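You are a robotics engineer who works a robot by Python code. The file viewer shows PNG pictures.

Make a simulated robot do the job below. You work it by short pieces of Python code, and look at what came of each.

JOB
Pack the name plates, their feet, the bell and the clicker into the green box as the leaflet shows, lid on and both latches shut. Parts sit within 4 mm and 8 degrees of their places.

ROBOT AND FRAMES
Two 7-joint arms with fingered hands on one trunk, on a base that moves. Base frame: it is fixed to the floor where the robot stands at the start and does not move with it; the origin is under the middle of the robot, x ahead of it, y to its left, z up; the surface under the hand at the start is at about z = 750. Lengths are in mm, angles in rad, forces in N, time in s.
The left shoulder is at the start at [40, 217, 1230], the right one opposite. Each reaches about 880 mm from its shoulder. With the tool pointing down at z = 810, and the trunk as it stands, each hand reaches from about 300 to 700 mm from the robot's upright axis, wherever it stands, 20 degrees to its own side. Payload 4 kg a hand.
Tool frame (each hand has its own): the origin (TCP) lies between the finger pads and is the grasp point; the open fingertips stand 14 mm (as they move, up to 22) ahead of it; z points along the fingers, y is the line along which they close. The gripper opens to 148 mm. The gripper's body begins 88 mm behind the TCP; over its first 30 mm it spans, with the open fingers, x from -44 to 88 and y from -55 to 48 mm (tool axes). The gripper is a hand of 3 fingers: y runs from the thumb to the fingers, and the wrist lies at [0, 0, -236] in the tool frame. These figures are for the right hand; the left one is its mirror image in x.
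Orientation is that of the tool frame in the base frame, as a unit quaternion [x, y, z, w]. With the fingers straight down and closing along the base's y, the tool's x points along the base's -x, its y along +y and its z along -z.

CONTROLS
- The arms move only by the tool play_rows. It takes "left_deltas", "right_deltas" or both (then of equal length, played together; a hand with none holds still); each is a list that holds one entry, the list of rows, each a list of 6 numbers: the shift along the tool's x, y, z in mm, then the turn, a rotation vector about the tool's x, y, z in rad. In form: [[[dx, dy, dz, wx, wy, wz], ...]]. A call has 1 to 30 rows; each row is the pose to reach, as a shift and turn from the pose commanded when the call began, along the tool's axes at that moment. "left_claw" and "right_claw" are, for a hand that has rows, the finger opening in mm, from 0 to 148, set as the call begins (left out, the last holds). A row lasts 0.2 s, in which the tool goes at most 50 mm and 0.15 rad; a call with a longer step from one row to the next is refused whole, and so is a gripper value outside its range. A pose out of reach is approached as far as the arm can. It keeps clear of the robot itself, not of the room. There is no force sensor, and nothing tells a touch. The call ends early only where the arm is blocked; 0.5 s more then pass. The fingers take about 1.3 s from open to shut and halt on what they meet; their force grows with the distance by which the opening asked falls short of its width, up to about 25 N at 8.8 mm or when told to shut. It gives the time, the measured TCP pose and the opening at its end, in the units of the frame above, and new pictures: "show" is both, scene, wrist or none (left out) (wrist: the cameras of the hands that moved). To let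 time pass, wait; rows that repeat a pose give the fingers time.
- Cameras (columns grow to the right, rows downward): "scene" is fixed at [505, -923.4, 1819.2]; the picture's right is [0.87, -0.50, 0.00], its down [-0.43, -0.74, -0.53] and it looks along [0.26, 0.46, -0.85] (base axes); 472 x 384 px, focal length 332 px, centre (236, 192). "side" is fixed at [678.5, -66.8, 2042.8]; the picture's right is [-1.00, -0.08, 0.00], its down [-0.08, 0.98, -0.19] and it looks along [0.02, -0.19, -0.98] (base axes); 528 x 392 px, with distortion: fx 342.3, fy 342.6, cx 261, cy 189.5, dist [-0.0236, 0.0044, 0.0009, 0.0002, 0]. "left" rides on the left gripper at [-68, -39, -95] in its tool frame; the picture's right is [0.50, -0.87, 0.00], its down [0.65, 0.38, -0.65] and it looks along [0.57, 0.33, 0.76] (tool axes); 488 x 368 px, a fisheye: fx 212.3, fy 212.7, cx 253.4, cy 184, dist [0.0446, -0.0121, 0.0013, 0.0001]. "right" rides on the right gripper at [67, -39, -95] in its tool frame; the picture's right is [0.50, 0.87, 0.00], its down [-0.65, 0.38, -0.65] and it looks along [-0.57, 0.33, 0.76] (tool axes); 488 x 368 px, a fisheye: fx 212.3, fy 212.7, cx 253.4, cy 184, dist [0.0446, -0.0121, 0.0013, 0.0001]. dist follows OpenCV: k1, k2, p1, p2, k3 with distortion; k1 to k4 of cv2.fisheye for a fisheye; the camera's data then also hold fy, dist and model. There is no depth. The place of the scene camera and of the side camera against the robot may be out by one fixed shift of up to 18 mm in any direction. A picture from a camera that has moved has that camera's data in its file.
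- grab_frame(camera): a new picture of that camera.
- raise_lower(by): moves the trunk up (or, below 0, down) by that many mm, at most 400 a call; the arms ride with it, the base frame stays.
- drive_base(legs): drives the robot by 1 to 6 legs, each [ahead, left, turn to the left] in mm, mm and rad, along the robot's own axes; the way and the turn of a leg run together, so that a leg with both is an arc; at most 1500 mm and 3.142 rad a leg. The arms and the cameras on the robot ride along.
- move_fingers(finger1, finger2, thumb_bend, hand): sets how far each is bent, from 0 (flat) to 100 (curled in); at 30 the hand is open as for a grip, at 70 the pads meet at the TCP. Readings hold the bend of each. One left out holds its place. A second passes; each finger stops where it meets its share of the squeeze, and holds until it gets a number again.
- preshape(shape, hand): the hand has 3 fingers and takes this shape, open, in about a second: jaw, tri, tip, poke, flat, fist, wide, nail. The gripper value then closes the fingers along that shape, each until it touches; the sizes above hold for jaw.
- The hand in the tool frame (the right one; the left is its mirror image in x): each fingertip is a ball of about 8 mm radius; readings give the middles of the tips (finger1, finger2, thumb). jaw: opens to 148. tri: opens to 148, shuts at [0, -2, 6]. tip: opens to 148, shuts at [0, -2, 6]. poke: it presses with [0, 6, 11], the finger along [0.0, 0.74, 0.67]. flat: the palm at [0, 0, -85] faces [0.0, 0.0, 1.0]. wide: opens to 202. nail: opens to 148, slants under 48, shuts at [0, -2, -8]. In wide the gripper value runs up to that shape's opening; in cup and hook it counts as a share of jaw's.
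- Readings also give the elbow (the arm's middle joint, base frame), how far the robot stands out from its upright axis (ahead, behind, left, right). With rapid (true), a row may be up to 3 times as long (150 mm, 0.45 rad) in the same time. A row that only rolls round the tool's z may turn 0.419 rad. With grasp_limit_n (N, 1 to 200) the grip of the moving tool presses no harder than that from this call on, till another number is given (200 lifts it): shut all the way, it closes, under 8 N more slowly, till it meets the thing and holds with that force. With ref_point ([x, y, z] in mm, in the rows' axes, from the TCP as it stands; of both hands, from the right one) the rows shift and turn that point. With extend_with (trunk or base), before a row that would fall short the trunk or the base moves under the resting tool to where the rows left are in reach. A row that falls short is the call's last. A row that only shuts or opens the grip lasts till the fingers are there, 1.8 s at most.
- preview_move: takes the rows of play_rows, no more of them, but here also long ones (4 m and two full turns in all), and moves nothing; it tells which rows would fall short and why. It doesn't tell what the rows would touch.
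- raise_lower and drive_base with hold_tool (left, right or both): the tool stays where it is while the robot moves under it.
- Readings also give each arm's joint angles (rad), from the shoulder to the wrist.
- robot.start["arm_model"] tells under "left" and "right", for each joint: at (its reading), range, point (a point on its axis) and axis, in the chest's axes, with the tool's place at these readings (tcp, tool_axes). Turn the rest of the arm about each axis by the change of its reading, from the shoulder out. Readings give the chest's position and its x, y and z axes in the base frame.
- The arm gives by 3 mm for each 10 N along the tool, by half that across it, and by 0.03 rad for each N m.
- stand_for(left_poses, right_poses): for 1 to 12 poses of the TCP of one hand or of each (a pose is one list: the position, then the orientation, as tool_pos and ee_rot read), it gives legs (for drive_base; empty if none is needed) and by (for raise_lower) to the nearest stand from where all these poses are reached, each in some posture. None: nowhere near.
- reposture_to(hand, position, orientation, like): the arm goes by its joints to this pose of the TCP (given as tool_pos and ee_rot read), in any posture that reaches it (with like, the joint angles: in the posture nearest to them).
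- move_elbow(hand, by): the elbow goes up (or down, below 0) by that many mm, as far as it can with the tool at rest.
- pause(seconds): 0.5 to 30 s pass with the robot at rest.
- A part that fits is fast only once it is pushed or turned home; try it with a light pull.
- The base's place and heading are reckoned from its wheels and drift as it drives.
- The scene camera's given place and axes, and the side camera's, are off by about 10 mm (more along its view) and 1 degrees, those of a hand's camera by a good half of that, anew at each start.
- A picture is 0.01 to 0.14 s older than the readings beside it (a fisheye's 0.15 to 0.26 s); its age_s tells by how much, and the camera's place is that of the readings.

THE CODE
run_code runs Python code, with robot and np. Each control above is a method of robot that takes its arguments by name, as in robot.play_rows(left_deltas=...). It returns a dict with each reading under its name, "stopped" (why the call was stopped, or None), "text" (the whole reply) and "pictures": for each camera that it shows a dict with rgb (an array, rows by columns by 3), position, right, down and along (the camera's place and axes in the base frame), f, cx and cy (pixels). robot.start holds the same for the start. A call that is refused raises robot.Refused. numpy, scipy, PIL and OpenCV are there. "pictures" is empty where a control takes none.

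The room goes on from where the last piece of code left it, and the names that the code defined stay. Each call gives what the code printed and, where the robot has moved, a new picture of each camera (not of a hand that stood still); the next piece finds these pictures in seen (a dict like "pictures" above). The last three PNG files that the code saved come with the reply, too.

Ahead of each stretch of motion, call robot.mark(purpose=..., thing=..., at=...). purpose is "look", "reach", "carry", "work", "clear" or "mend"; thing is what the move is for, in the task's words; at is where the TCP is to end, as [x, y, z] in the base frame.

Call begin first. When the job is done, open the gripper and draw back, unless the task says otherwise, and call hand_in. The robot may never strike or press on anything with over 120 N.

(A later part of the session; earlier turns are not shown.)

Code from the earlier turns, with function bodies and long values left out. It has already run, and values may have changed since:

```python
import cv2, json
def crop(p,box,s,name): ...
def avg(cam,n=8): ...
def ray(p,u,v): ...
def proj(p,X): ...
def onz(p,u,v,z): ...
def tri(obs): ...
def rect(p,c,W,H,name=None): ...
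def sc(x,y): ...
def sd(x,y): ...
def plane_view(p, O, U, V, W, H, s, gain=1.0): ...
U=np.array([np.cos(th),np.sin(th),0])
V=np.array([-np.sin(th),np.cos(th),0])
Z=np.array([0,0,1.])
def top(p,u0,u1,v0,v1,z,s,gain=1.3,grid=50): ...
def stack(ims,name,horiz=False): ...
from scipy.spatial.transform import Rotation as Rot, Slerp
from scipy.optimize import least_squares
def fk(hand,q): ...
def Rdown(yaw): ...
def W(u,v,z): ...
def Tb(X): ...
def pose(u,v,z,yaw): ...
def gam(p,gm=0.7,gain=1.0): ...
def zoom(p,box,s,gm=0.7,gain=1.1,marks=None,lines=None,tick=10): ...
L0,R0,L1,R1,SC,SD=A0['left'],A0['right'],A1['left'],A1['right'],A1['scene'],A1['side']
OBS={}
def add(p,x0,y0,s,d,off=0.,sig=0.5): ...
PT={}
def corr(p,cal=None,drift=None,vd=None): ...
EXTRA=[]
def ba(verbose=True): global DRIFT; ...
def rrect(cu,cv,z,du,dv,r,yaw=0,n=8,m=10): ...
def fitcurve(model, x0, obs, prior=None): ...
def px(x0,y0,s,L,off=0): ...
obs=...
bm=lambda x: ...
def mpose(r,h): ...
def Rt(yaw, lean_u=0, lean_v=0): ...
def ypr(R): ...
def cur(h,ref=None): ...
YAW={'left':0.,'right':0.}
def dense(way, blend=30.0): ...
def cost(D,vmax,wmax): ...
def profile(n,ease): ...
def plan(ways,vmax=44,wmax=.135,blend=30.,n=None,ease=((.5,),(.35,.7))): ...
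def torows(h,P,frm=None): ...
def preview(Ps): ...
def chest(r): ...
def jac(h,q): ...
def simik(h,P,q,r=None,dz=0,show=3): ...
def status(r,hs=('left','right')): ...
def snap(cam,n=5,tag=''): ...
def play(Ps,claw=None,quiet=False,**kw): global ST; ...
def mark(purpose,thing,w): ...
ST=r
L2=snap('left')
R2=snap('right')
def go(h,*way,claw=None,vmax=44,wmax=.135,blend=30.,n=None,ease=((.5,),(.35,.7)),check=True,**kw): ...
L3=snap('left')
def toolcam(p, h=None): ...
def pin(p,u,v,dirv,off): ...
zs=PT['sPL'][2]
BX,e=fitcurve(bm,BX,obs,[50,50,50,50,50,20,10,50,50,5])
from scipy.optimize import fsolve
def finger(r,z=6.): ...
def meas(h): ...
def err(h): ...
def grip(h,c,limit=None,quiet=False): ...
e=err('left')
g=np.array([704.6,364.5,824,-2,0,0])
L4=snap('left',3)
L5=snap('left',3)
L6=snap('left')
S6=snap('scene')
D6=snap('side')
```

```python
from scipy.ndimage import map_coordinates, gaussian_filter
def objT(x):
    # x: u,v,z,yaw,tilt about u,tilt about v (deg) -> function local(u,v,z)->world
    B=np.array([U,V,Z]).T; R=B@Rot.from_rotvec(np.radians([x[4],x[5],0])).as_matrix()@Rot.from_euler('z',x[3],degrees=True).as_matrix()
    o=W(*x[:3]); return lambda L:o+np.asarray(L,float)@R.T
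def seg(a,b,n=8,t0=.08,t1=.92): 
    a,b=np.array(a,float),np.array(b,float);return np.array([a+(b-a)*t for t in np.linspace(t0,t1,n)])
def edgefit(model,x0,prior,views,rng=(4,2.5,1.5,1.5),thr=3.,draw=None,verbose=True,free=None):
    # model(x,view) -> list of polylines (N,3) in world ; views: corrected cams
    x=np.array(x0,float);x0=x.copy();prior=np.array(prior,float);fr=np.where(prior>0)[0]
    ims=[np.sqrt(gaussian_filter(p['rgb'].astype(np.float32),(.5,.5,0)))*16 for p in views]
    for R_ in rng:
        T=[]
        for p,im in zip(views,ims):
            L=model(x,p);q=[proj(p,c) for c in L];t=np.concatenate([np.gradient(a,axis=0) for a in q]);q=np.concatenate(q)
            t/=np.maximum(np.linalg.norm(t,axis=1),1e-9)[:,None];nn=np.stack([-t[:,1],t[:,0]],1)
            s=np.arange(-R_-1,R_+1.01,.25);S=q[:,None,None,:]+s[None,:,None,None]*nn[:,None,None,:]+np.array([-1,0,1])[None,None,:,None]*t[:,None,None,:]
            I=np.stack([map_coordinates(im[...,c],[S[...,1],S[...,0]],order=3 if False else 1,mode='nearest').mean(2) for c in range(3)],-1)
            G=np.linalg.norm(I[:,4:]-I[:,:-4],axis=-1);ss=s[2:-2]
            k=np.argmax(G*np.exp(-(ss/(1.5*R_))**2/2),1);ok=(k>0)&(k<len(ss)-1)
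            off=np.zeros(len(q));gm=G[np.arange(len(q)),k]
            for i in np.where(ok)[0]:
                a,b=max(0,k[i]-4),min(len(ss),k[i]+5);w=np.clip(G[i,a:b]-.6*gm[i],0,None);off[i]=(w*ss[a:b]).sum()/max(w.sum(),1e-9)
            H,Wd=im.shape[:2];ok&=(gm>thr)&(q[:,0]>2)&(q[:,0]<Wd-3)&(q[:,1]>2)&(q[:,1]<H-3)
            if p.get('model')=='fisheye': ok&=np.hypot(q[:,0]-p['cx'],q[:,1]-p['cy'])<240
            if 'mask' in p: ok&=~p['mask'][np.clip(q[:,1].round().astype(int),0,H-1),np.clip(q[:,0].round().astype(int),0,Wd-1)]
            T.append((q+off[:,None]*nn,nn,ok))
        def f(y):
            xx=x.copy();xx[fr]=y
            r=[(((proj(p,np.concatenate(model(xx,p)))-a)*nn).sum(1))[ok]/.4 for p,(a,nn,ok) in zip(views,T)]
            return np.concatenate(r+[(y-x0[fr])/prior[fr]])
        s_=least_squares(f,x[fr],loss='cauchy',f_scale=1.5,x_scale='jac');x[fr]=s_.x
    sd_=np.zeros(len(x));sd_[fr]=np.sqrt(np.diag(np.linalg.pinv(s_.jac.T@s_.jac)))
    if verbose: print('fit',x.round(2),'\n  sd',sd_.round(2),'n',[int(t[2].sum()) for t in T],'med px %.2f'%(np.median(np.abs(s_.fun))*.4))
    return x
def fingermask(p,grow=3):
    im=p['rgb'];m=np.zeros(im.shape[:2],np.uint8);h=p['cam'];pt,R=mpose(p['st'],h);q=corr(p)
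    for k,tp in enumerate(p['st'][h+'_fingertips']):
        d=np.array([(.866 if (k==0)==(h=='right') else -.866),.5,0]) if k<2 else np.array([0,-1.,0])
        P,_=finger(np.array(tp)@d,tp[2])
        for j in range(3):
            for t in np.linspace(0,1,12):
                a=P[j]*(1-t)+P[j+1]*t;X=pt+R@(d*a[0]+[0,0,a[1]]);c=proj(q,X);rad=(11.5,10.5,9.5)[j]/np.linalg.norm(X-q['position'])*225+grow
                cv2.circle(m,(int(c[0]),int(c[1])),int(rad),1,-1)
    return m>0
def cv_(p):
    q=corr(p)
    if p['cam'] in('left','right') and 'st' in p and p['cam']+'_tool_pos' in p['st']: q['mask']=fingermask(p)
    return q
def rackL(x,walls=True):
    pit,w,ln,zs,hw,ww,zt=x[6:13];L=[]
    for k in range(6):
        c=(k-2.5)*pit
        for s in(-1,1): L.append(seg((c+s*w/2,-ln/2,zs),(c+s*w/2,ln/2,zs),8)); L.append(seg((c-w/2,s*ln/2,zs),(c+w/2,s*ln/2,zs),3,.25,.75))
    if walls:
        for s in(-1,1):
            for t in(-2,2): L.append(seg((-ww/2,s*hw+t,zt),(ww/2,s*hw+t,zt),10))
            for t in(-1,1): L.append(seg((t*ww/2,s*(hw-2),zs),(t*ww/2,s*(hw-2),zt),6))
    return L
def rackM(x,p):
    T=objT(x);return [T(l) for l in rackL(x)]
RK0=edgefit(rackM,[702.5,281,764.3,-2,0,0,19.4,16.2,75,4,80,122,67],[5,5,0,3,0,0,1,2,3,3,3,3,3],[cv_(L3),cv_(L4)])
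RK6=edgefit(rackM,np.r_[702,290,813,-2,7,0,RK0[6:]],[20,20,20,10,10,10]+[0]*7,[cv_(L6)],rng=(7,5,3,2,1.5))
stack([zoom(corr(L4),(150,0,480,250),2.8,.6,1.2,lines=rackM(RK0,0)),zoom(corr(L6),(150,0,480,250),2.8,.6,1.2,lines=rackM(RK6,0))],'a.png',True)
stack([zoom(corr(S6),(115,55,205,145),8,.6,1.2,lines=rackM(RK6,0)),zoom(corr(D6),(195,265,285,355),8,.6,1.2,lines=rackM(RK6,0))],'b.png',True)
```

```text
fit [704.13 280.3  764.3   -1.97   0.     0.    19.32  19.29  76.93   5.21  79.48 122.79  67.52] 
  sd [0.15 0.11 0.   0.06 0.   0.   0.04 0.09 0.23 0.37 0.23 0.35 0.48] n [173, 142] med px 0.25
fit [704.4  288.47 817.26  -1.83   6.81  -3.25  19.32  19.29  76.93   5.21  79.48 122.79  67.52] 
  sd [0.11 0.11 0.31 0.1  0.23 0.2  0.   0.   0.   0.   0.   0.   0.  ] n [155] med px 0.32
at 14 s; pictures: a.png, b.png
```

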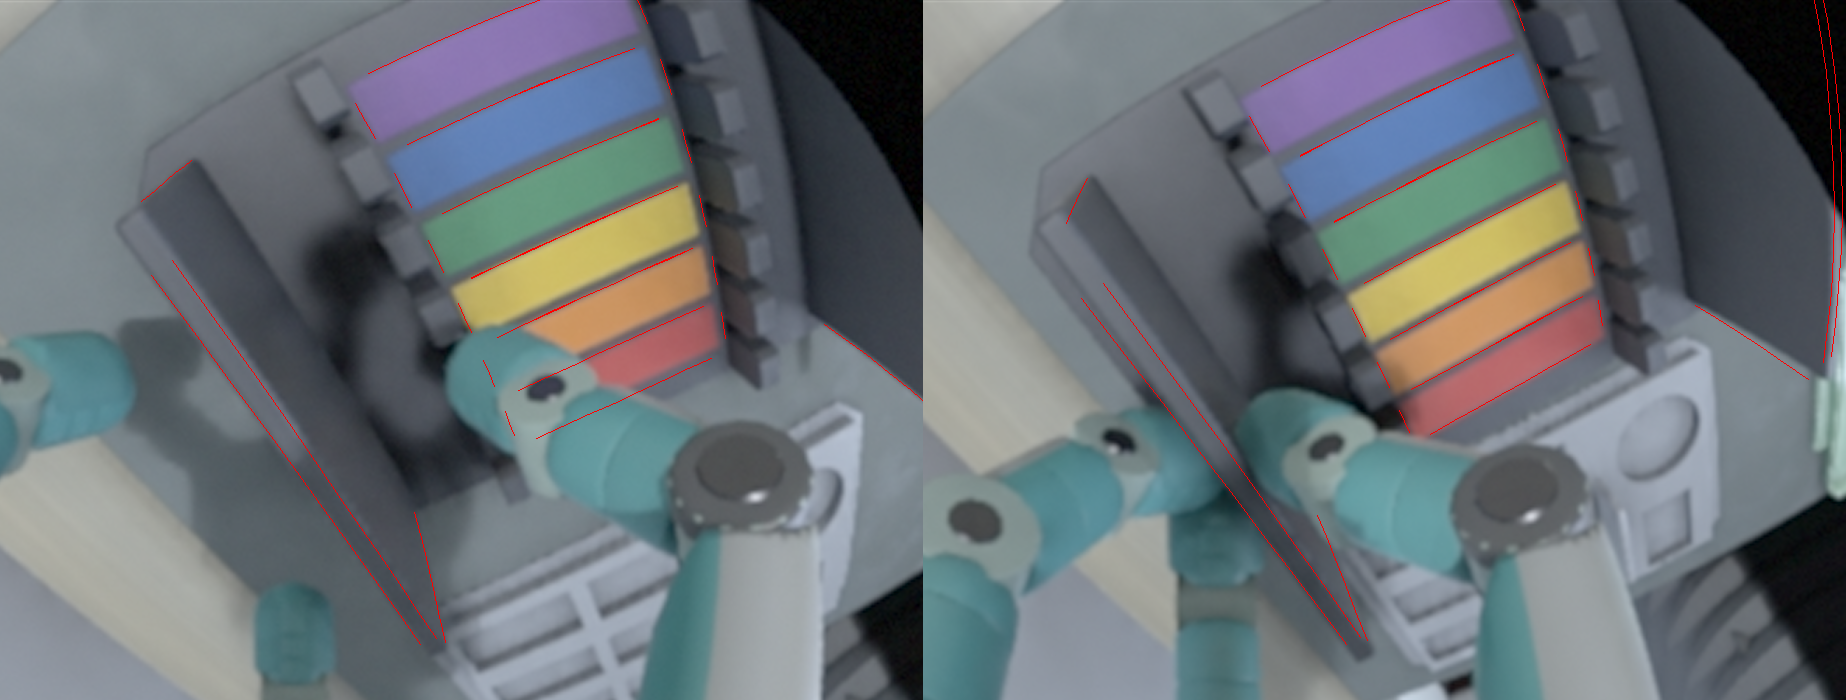

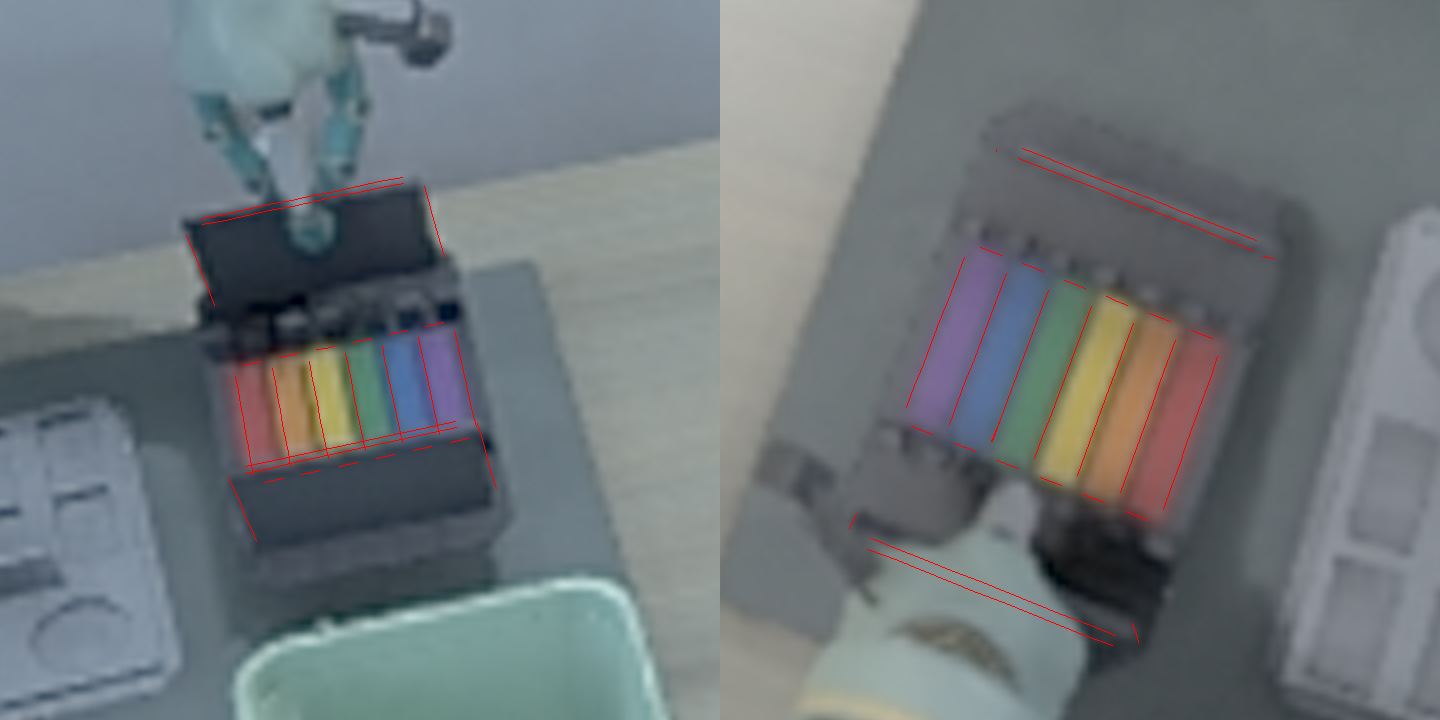

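```python
COL=dict(g=(40,125,70),b=(40,90,190),p=(110,55,170),r=(185,45,50),o=(205,115,35),y=(205,180,50))
def feat(p,name):
    im=gaussian_filter(p['rgb'].astype(np.float32),(.5,.5,0))
    if name=='rgb': return np.sqrt(im)*16
    if name=='chroma': 
        s=np.sqrt(im)*16; return (s.max(2)-s.min(2))[...,None]
    if name=='lum': return np.sqrt(im.mean(2))[...,None]*16
    if name=='dark': return -np.sqrt(im.mean(2))[...,None]*16
    if name=='green': return (im[...,1]-im[...,0])[...,None]*3+im.mean(2)[...,None]*.5
def E(pts,inw=None,ft='rgb'): return (np.asarray(pts,float),None if inw is None else np.broadcast_to(np.asarray(inw,float),np.shape(pts)),ft)
def TE(T,L):
    o=T(np.zeros(3));return [(T(a),None if b is None else T(b)-o,c) for a,b,c in L]
def lines(L): return [l[0] for l in L]
def findedges(p,L,R_,thr,F):
    out=[]
    for pts,inw,ft in L:
        if ft not in F: F[ft]=feat(p,ft)
        im=F[ft];q=proj(p,pts);t=np.gradient(q,axis=0);t/=np.maximum(np.linalg.norm(t,axis=1),1e-9)[:,None];nn=np.stack([-t[:,1],t[:,0]],1)
        if inw is not None: nn=nn*np.where(((proj(p,pts+inw*.5)-q)*nn).sum(1)<0,-1,1)[:,None]
        s=np.arange(-R_-1,R_+1.01,.25);S=q[:,None,None,:]+s[None,:,None,None]*nn[:,None,None,:]+np.array([-1,0,1])[None,None,:,None]*t[:,None,None,:]
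        I=np.stack([map_coordinates(im[...,c],[S[...,1],S[...,0]],order=1,mode='nearest').mean(2) for c in range(im.shape[2])],-1)
        D=I[:,4:]-I[:,:-4];G=np.linalg.norm(D,axis=-1) if ft=='rgb' or inw is None else D[...,0];ss=s[2:-2]
        k=np.argmax(G*np.exp(-(ss/(1.5*R_))**2/2),1);ok=(k>0)&(k<len(ss)-1);off=np.zeros(len(q));gm=G[np.arange(len(q)),k]
        for i in np.where(ok)[0]:
            a,b=max(0,k[i]-4),min(len(ss),k[i]+5);w=np.clip(G[i,a:b]-.6*gm[i],0,None);off[i]=(w*ss[a:b]).sum()/max(w.sum(),1e-9)
        H,Wd=im.shape[:2];ok&=(gm>thr)&(q[:,0]>2)&(q[:,0]<Wd-3)&(q[:,1]>2)&(q[:,1]<H-3)
        if p.get('model')=='fisheye': ok&=np.hypot(q[:,0]-p['cx'],q[:,1]-p['cy'])<240
        if 'mask' in p: ok&=~p['mask'][np.clip(q[:,1].round().astype(int),0,H-1),np.clip(q[:,0].round().astype(int),0,Wd-1)]
        out.append((q+off[:,None]*nn,nn,ok))
    return [np.concatenate([o[i] for o in out]) for i in range(3)]
def edgefit(model,x0,prior,views,rng=(4,2.5,1.5,1.5),thr=3.,verbose=True):
    x=np.array(x0,float);x0=x.copy();prior=np.array(prior,float);fr=np.where(prior>0)[0];Fs=[{} for p in views]
    for R_ in rng:
        T=[findedges(p,model(x,p),R_,thr,F) for p,F in zip(views,Fs)]
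        def f(y):
            xx=x.copy();xx[fr]=y
            r=[(((proj(p,np.concatenate(lines(model(xx,p))))-a)*nn).sum(1))[ok]/.4 for p,(a,nn,ok) in zip(views,T)]
            return np.concatenate(r+[(y-x0[fr])/prior[fr]])
        s_=least_squares(f,x[fr],loss='cauchy',f_scale=max(1.5,R_*.8),x_scale='jac');x[fr]=s_.x
    sd_=np.zeros(len(x));sd_[fr]=np.sqrt(np.diag(np.linalg.pinv(s_.jac.T@s_.jac)))
    if verbose: print('fit',x.round(2),'\n  sd',sd_.round(2),'n',[int(t[2].sum()) for t in T],'med px %.2f'%(np.median(np.abs(s_.fun))*.4))
    return x
def rackL(x,walls=True,slots=range(6)):
    pit,w,ln,zs,hw,ww,zt=x[6:13];L=[]
    for k in slots:
        c=(k-2.5)*pit
        for s in(-1,1): L.append(E(seg((c+s*w/2,-ln/2,zs),(c+s*w/2,ln/2,zs),8),(-s,0,0),'chroma')); L.append(E(seg((c-w/2,s*ln/2,zs),(c+w/2,s*ln/2,zs),3,.25,.75),(0,-s,0),'chroma'))
    if walls:
        for s in(-1,1):
            for t in(-2,2): L.append(E(seg((-ww/2,s*hw+t,zt),(ww/2,s*hw+t,zt),10)))
            for t in(-1,1): L.append(E(seg((t*ww/2,s*(hw-2),zs),(t*ww/2,s*(hw-2),zt),6)))
    return L
def rackM(x,p): return TE(objT(x),rackL(x))
RK0=edgefit(rackM,[702.5,281,764.3,-2,0,0,19.4,16.2,75,4,80,122,67],[5,5,0,3,0,0,1,2,3,3,3,3,3],[cv_(L3),cv_(L4)])
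RK6=edgefit(rackM,np.r_[702,288,817,-2,7,0,RK0[6:]],[20,20,20,10,10,10]+[0]*7,[cv_(L6)],rng=(7,5,3,2,1.5))
stack([zoom(corr(L4),(150,0,480,250),2.8,.6,1.2,lines=lines(rackM(RK0,0))),zoom(corr(L6),(150,0,480,250),2.8,.6,1.2,lines=lines(rackM(RK6,0)))],'a.png',True)
print(meas('left'))
```

```text
fit [699.77 278.63 764.3   -2.07   0.     0.    21.11  17.31  80.49  -8.98  84.3  130.45  57.32] 
  sd [0.2  0.12 0.   0.07 0.   0.   0.06 0.1  0.33 0.52 0.3  0.46 0.69] n [183, 141] med px 0.43
fit [700.16 284.67 818.6   -1.43   6.96  -0.48  21.11  17.31  80.49  -8.98  84.3  130.45  57.32] 
  sd [0.06 0.06 0.21 0.06 0.17 0.14 0.   0.   0.   0.   0.   0.   0.  ] n [162] med px 0.12
[704.33772463 367.40831463 885.5         -1.87110074   0.32988466   0.15033292]
at 14 s; pictures: a.png
```

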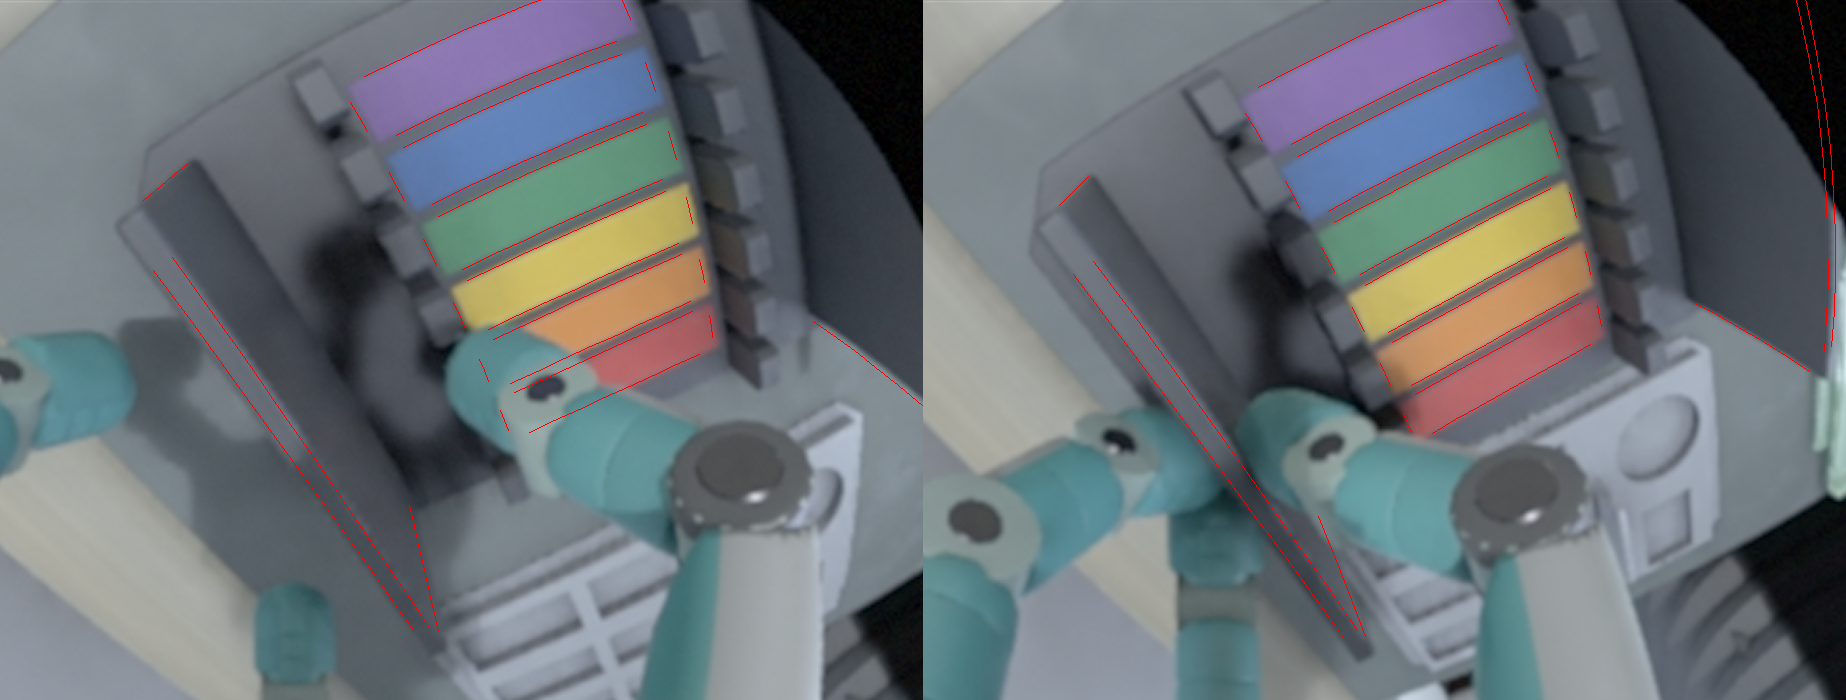

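```python
RK0=edgefit(rackM,[702.5,281,764.3,-2,0,0,19.7,16.2,75,4,80,122,67],[5,5,0,3,0,0,1,2,3,0,3,3,0],[cv_(L3)])
RK4=edgefit(rackM,RK0,[5,5,5,3,2,2]+[0]*7,[cv_(L4)])
RK5=edgefit(rackM,RK0,[5,5,5,3,2,2]+[0]*7,[cv_(L5)])
RK6=edgefit(rackM,np.r_[702,288,817,-2,7,0,RK0[6:]],[20,20,20,10,10,10]+[0]*7,[cv_(L6)],rng=(7,5,3,2,1.5))
stack([zoom(corr(L3),(150,0,480,250),2.8,.6,1.2,lines=lines(rackM(RK0,0))),zoom(corr(L6),(150,0,480,250),2.8,.6,1.2,lines=lines(rackM(RK6,0)))],'a.png',True)
for p in (L3,L4,L5,L6):
    pt,R=mpose(p['st'],'left');print(R.T@(p['position']-pt),R.T@p['along'],p['age_s'])
```

```text
fit [702.63 280.95 764.3   -1.95   0.     0.    19.87  16.    76.36   4.    79.43 122.33  67.  ] 
  sd [0.06 0.07 0.   0.08 0.   0.   0.03 0.11 0.18 0.   0.11 0.39 0.  ] n [181] med px 0.19
fit [704.31 280.58 761.78  -1.96   0.19   0.04  19.87  16.    76.36   4.    79.43 122.33  67.  ] 
  sd [0.09 0.09 0.25 0.05 0.22 0.15 0.   0.   0.   0.   0.   0.   0.  ] n [143] med px 0.24
fit [704.53 281.7  763.86  -2.01   0.42  -0.07  19.87  16.    76.36   4.    79.43 122.33  67.  ] 
  sd [0.08 0.08 0.2  0.06 0.19 0.14 0.   0.   0.   0.   0.   0.   0.  ] n [154] med px 0.23
fit [704.26 288.63 815.66  -1.57   7.35  -0.38  19.87  16.    76.36   4.    79.43 122.33  67.  ] 
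  sd [0.08 0.07 0.22 0.06 0.18 0.14 0.   0.   0.   0.   0.   0.   0.  ] n [162] med px 0.18
[-67.93147797 -38.66175197 -94.87145638] [0.56349256 0.3265881  0.75881759] 0.173
[-67.42079334 -39.14604143 -93.88564356] [0.56437965 0.32600776 0.75837445] 0.184
[-67.42250649 -39.05611428 -94.08153675] [0.5640183  0.3250665  0.75907517] 0.179
[-68.21739812 -39.23078144 -94.42543292] [0.56682672 0.32656302 0.75631968] 0.184
at 14 s; pictures: a.png
```

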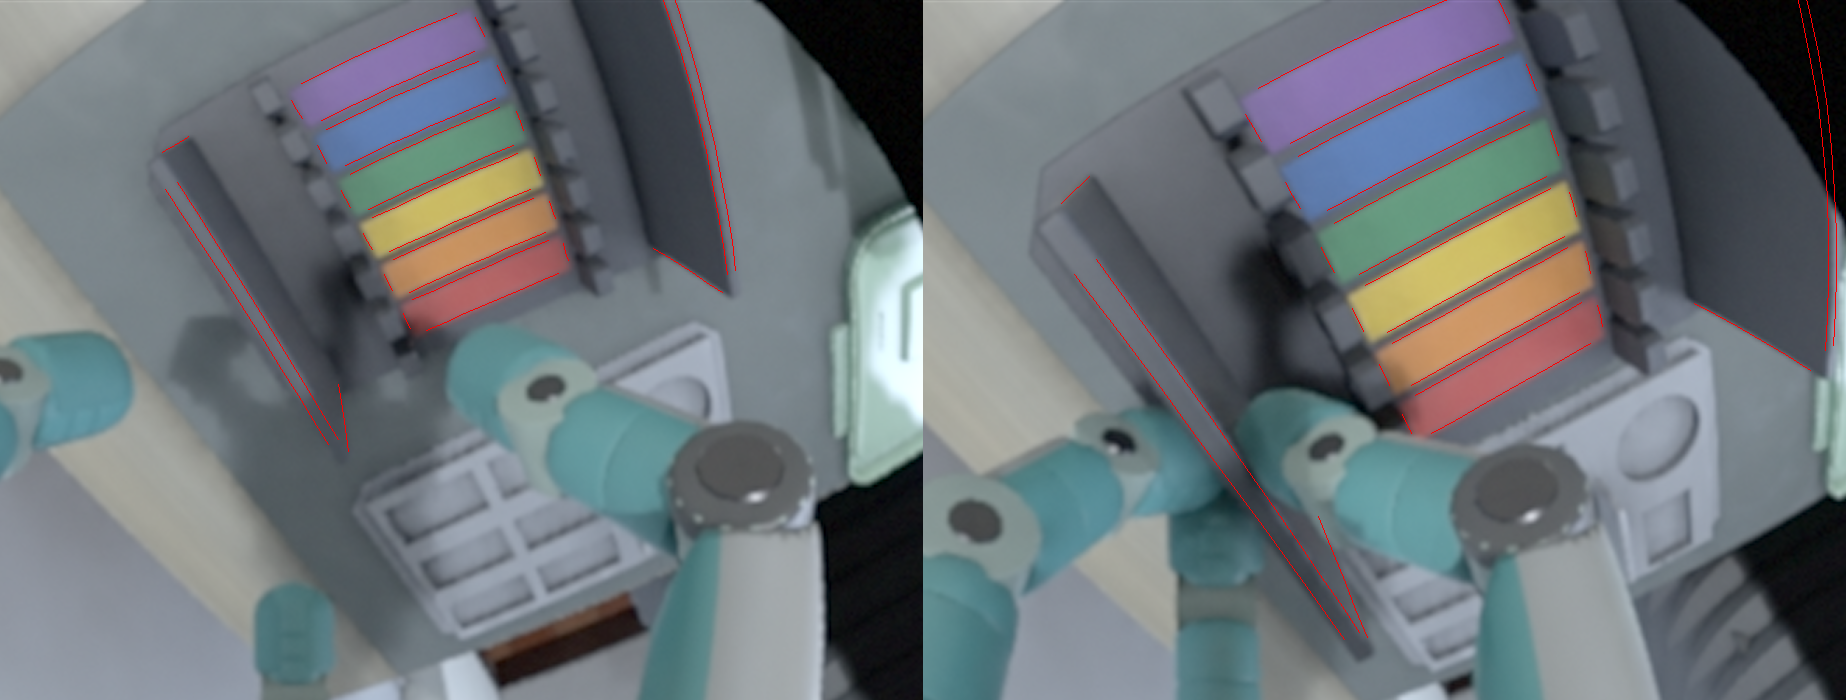

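```python
mark('carry','rack',(715,42,827))
go('left',(706,360,1000,-1.5),(715,36,1000,0),(715,36,895,0),vmax=36,blend=55)
L7=snap('left'); S7=snap('scene'); D7=snap('side'); R7=snap('right')
RK7=edgefit(rackM,np.r_[meas('left')[:3]+[2.5,-78.8,-69.8],0.3,7.35,0,RK0[6:]],[20,20,20,10,10,10]+[0]*7,[cv_(L7)],rng=(7,5,3,2,1.5))
C=bm(BX)
zoom(corr(L7),(0,0,488,368),3,.7,1.2,lines=lines(rackM(RK7,0))+C).save('a.png')
stack([zoom(corr(S7),(125,105,225,215),8,.7,1.2),zoom(corr(D7),(222,168,322,278),8,.7,1.2)],'b.png',True)
```

```text
left at [715.2  37.2 896.1  -0.   -0.2  -0. ] cmd-err [ 0.2  1.2  1.1 -0.  -0.2 -0. ] open 7.2 bend [71.0, 71.0, 66.0] 
   tips [[-4.6, 2.7, 5.5], [4.9, 2.7, 4.1], [-0.2, -13.4, 5.1]] q [ 1.65  0.13 -1.65  1.19 -2.06  1.86 -1.09] elbow [ 551.  268. 1142.]
t 18.6 stopped None chest z 1115.1
fit [718.11 -41.9  826.96   0.56   7.62   0.25  19.87  16.    76.36   4.    79.43 122.33  67.  ] 
  sd [0.09 0.09 0.24 0.06 0.18 0.16 0.   0.   0.   0.   0.   0.   0.  ] n [162] med px 0.25
at 19 s; pictures: scene, left, side, a.png, b.png
```

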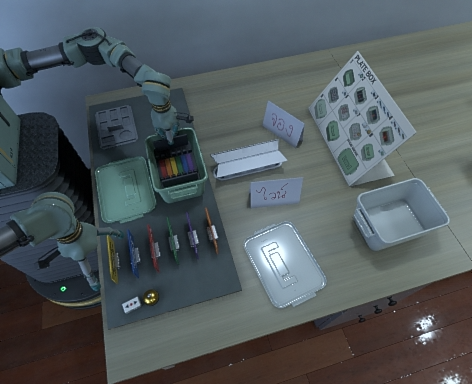

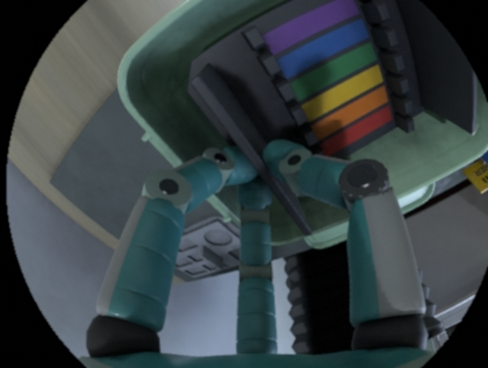

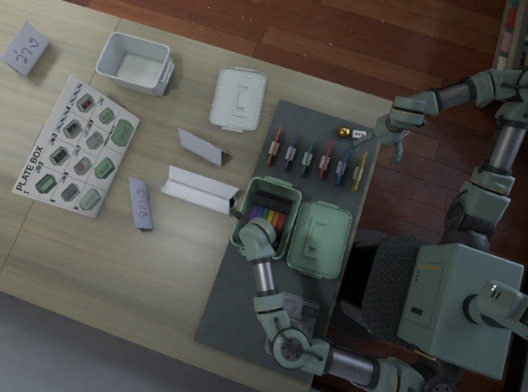

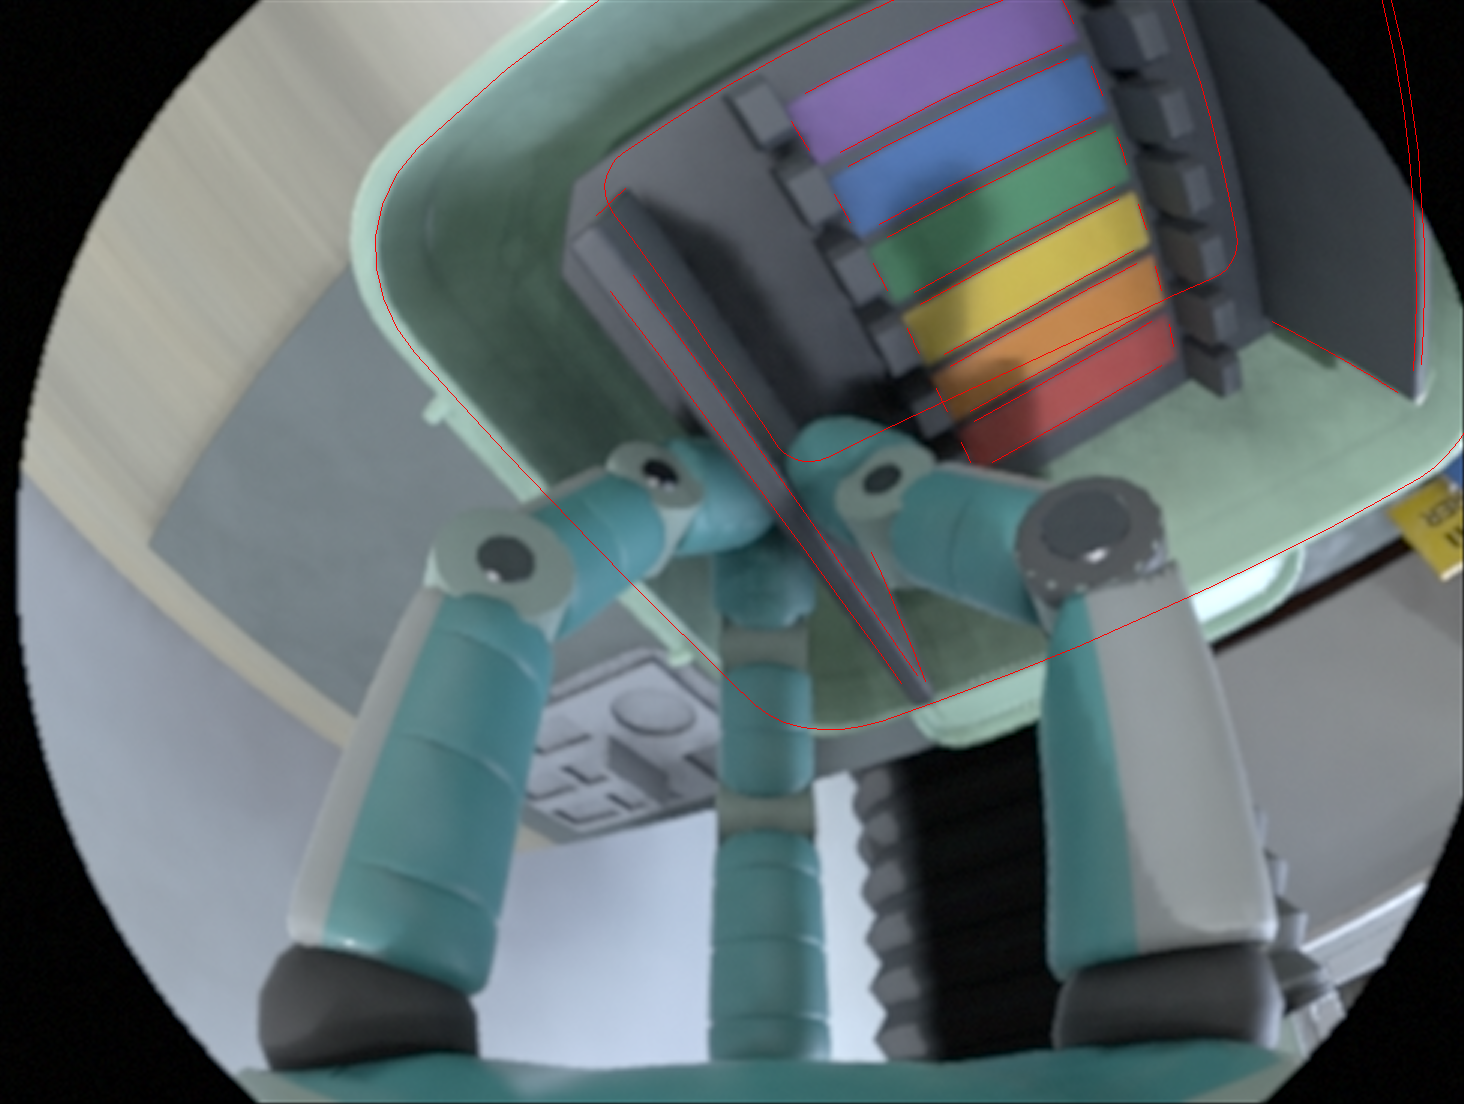

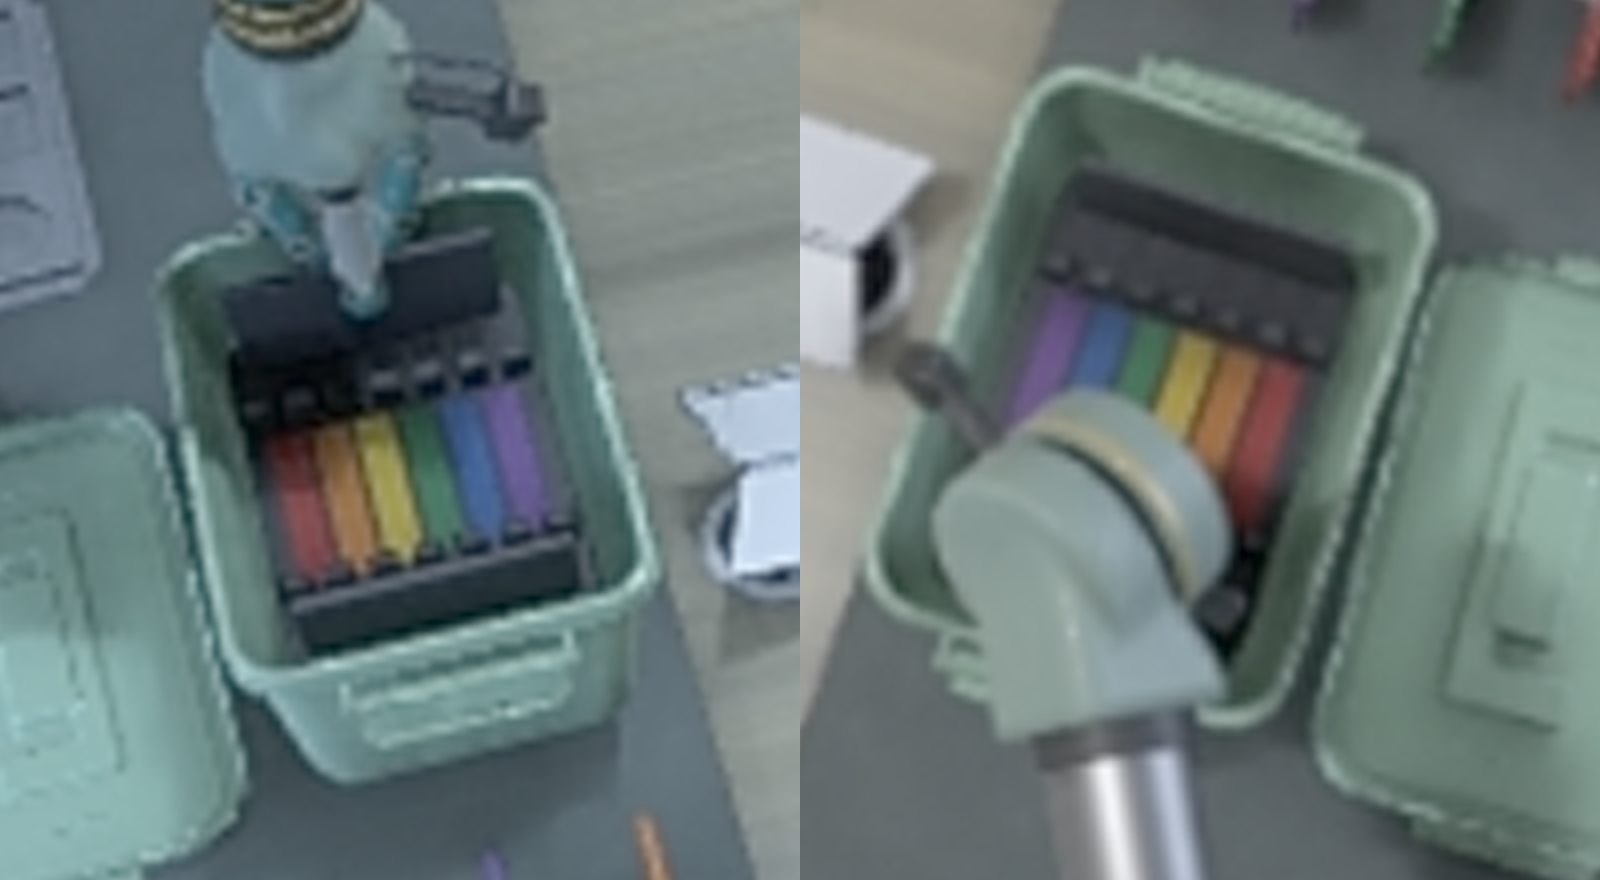

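```python
go('left',(713.7,36.6,851,-.1,0,0),(713.7,40.3,826,-.1,0,6),vmax=13,wmax=.04,blend=12)
L8=snap('left',3)
RK8=edgefit(rackM,np.r_[716.6,-44,766,0.3,0,0,RK0[6:]],[20,20,20,10,10,10]+[0]*7,[cv_(L8)],rng=(7,5,3,2,1.5))
zoom(corr(L8),(0,0,488,368),3,.6,1.4,lines=lines(rackM(RK8,0))+C).save('a.png')
```

```text
left at [714.7  41.9 827.7  -0.2  -0.1   5.9] cmd-err [ 1.   1.6  1.7 -0.1 -0.1 -0.1] open 7.4 bend [71.0, 71.0, 66.0] 
   tips [[-4.6, 2.7, 5.5], [4.9, 2.7, 4.1], [0.3, -13.1, 5.3]] q [ 1.56  0.06 -1.74  1.13 -2.12  1.81 -1.07] elbow [ 552.  245. 1108.]
t 20.6 stopped None chest z 1115.1
fit [714.79 -42.57 765.45  -0.13   1.14   0.58  19.87  16.    76.36   4.    79.43 122.33  67.  ] 
  sd [0.09 0.07 0.21 0.08 0.25 0.15 0.   0.   0.   0.   0.   0.   0.  ] n [143] med px 0.24
at 21 s; pictures: scene, left, side, a.png
```

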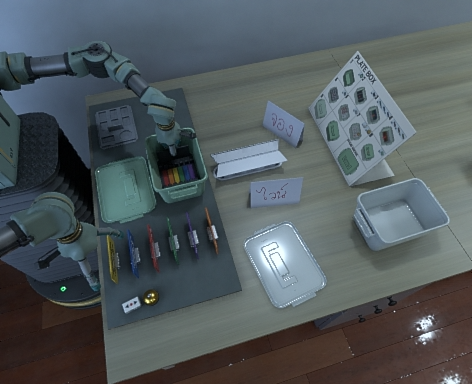

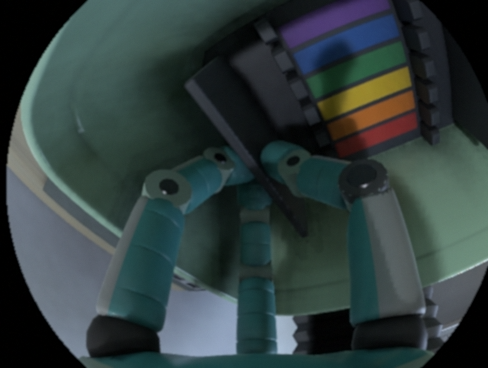

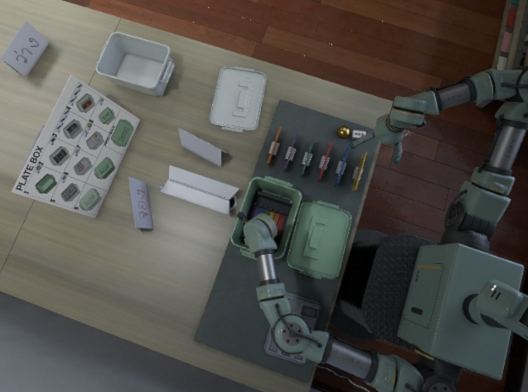

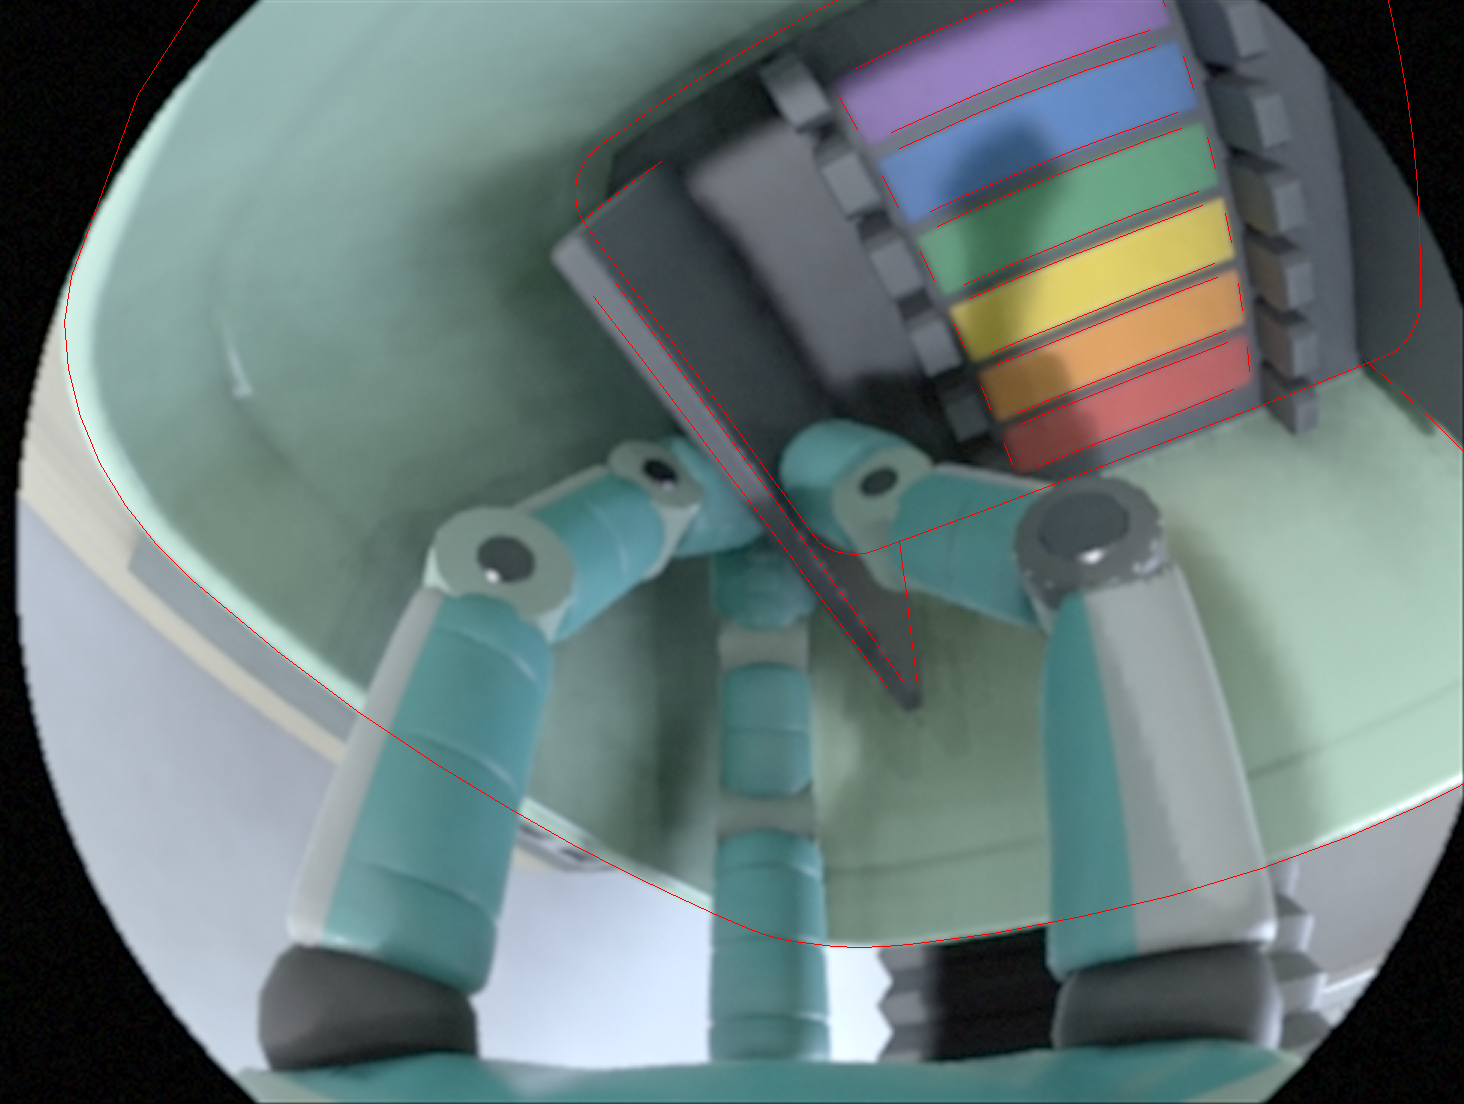

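```python
mark('clear','rack',(712,38,925))
c=cur('left')
play({'left':np.array([c+[0,0,-2,0,0,0]]*2)},{'left':20})
go('left',c+[0,-1,35,0,0,-2],(712,38,925,0,0,0),vmax=30,blend=20)
L9=snap('left'); S9=snap('scene')
RK9=edgefit(rackM,np.r_[715,-43,765,0,0,0,RK0[6:]],[20,20,20,10,10,10]+[0]*7,[cv_(L9)],rng=(5,3,2,1.5))
zoom(corr(L9),(0,0,488,368),3,.6,1.4,lines=lines(rackM(RK9,0))+C).save('a.png')
stack([top(corr(p),420,610,160,410,772,3.6,1.6,grid=20) for p in (L0,L2)],'b.png',True)
stack([top(corr(p),420,610,160,410,772,3.6,1.6,grid=20) for p in (L6,SD)],'c.png',True)
```

```text
left at [713.2  41.7 824.2  -0.3  -0.1   5.9] cmd-err [-0.5  1.4  0.2 -0.2 -0.1 -0.1] open 21.2 bend [67.0, 67.0, 63.0] 
   tips [[-12.1, 6.9, 5.3], [11.7, 6.5, 4.3], [-0.5, -20.6, 6.3]] q [ 1.56  0.06 -1.75  1.12 -2.12  1.8  -1.07] elbow [ 553.  243. 1106.]
t 21.5 stopped None chest z 1115.1
left at [712.1  39.8 926.   -0.3  -0.    0.2] cmd-err [ 0.1  1.8  1.  -0.3 -0.   0.2] open 19.9 bend [65.0, 65.0, 65.0] 
   tips [[-15.0, 9.3, 6.1], [15.2, 9.1, 6.9], [0.5, -17.6, 5.7]] q [ 1.72  0.13 -1.67  1.2  -2.01  1.88 -1.1 ] elbow [ 548.  271. 1167.]
t 23.0 stopped None chest z 1115.1
fit [716.73 -42.29 768.45   0.2    0.31   0.82  19.87  16.    76.36   4.    79.43 122.33  67.  ] 
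  sd [0.08 0.1  0.28 0.07 0.22 0.21 0.   0.   0.   0.   0.   0.   0.  ] n [173] med px 0.18
at 23 s; pictures: scene, left, side, a.png, b.png, c.png
```

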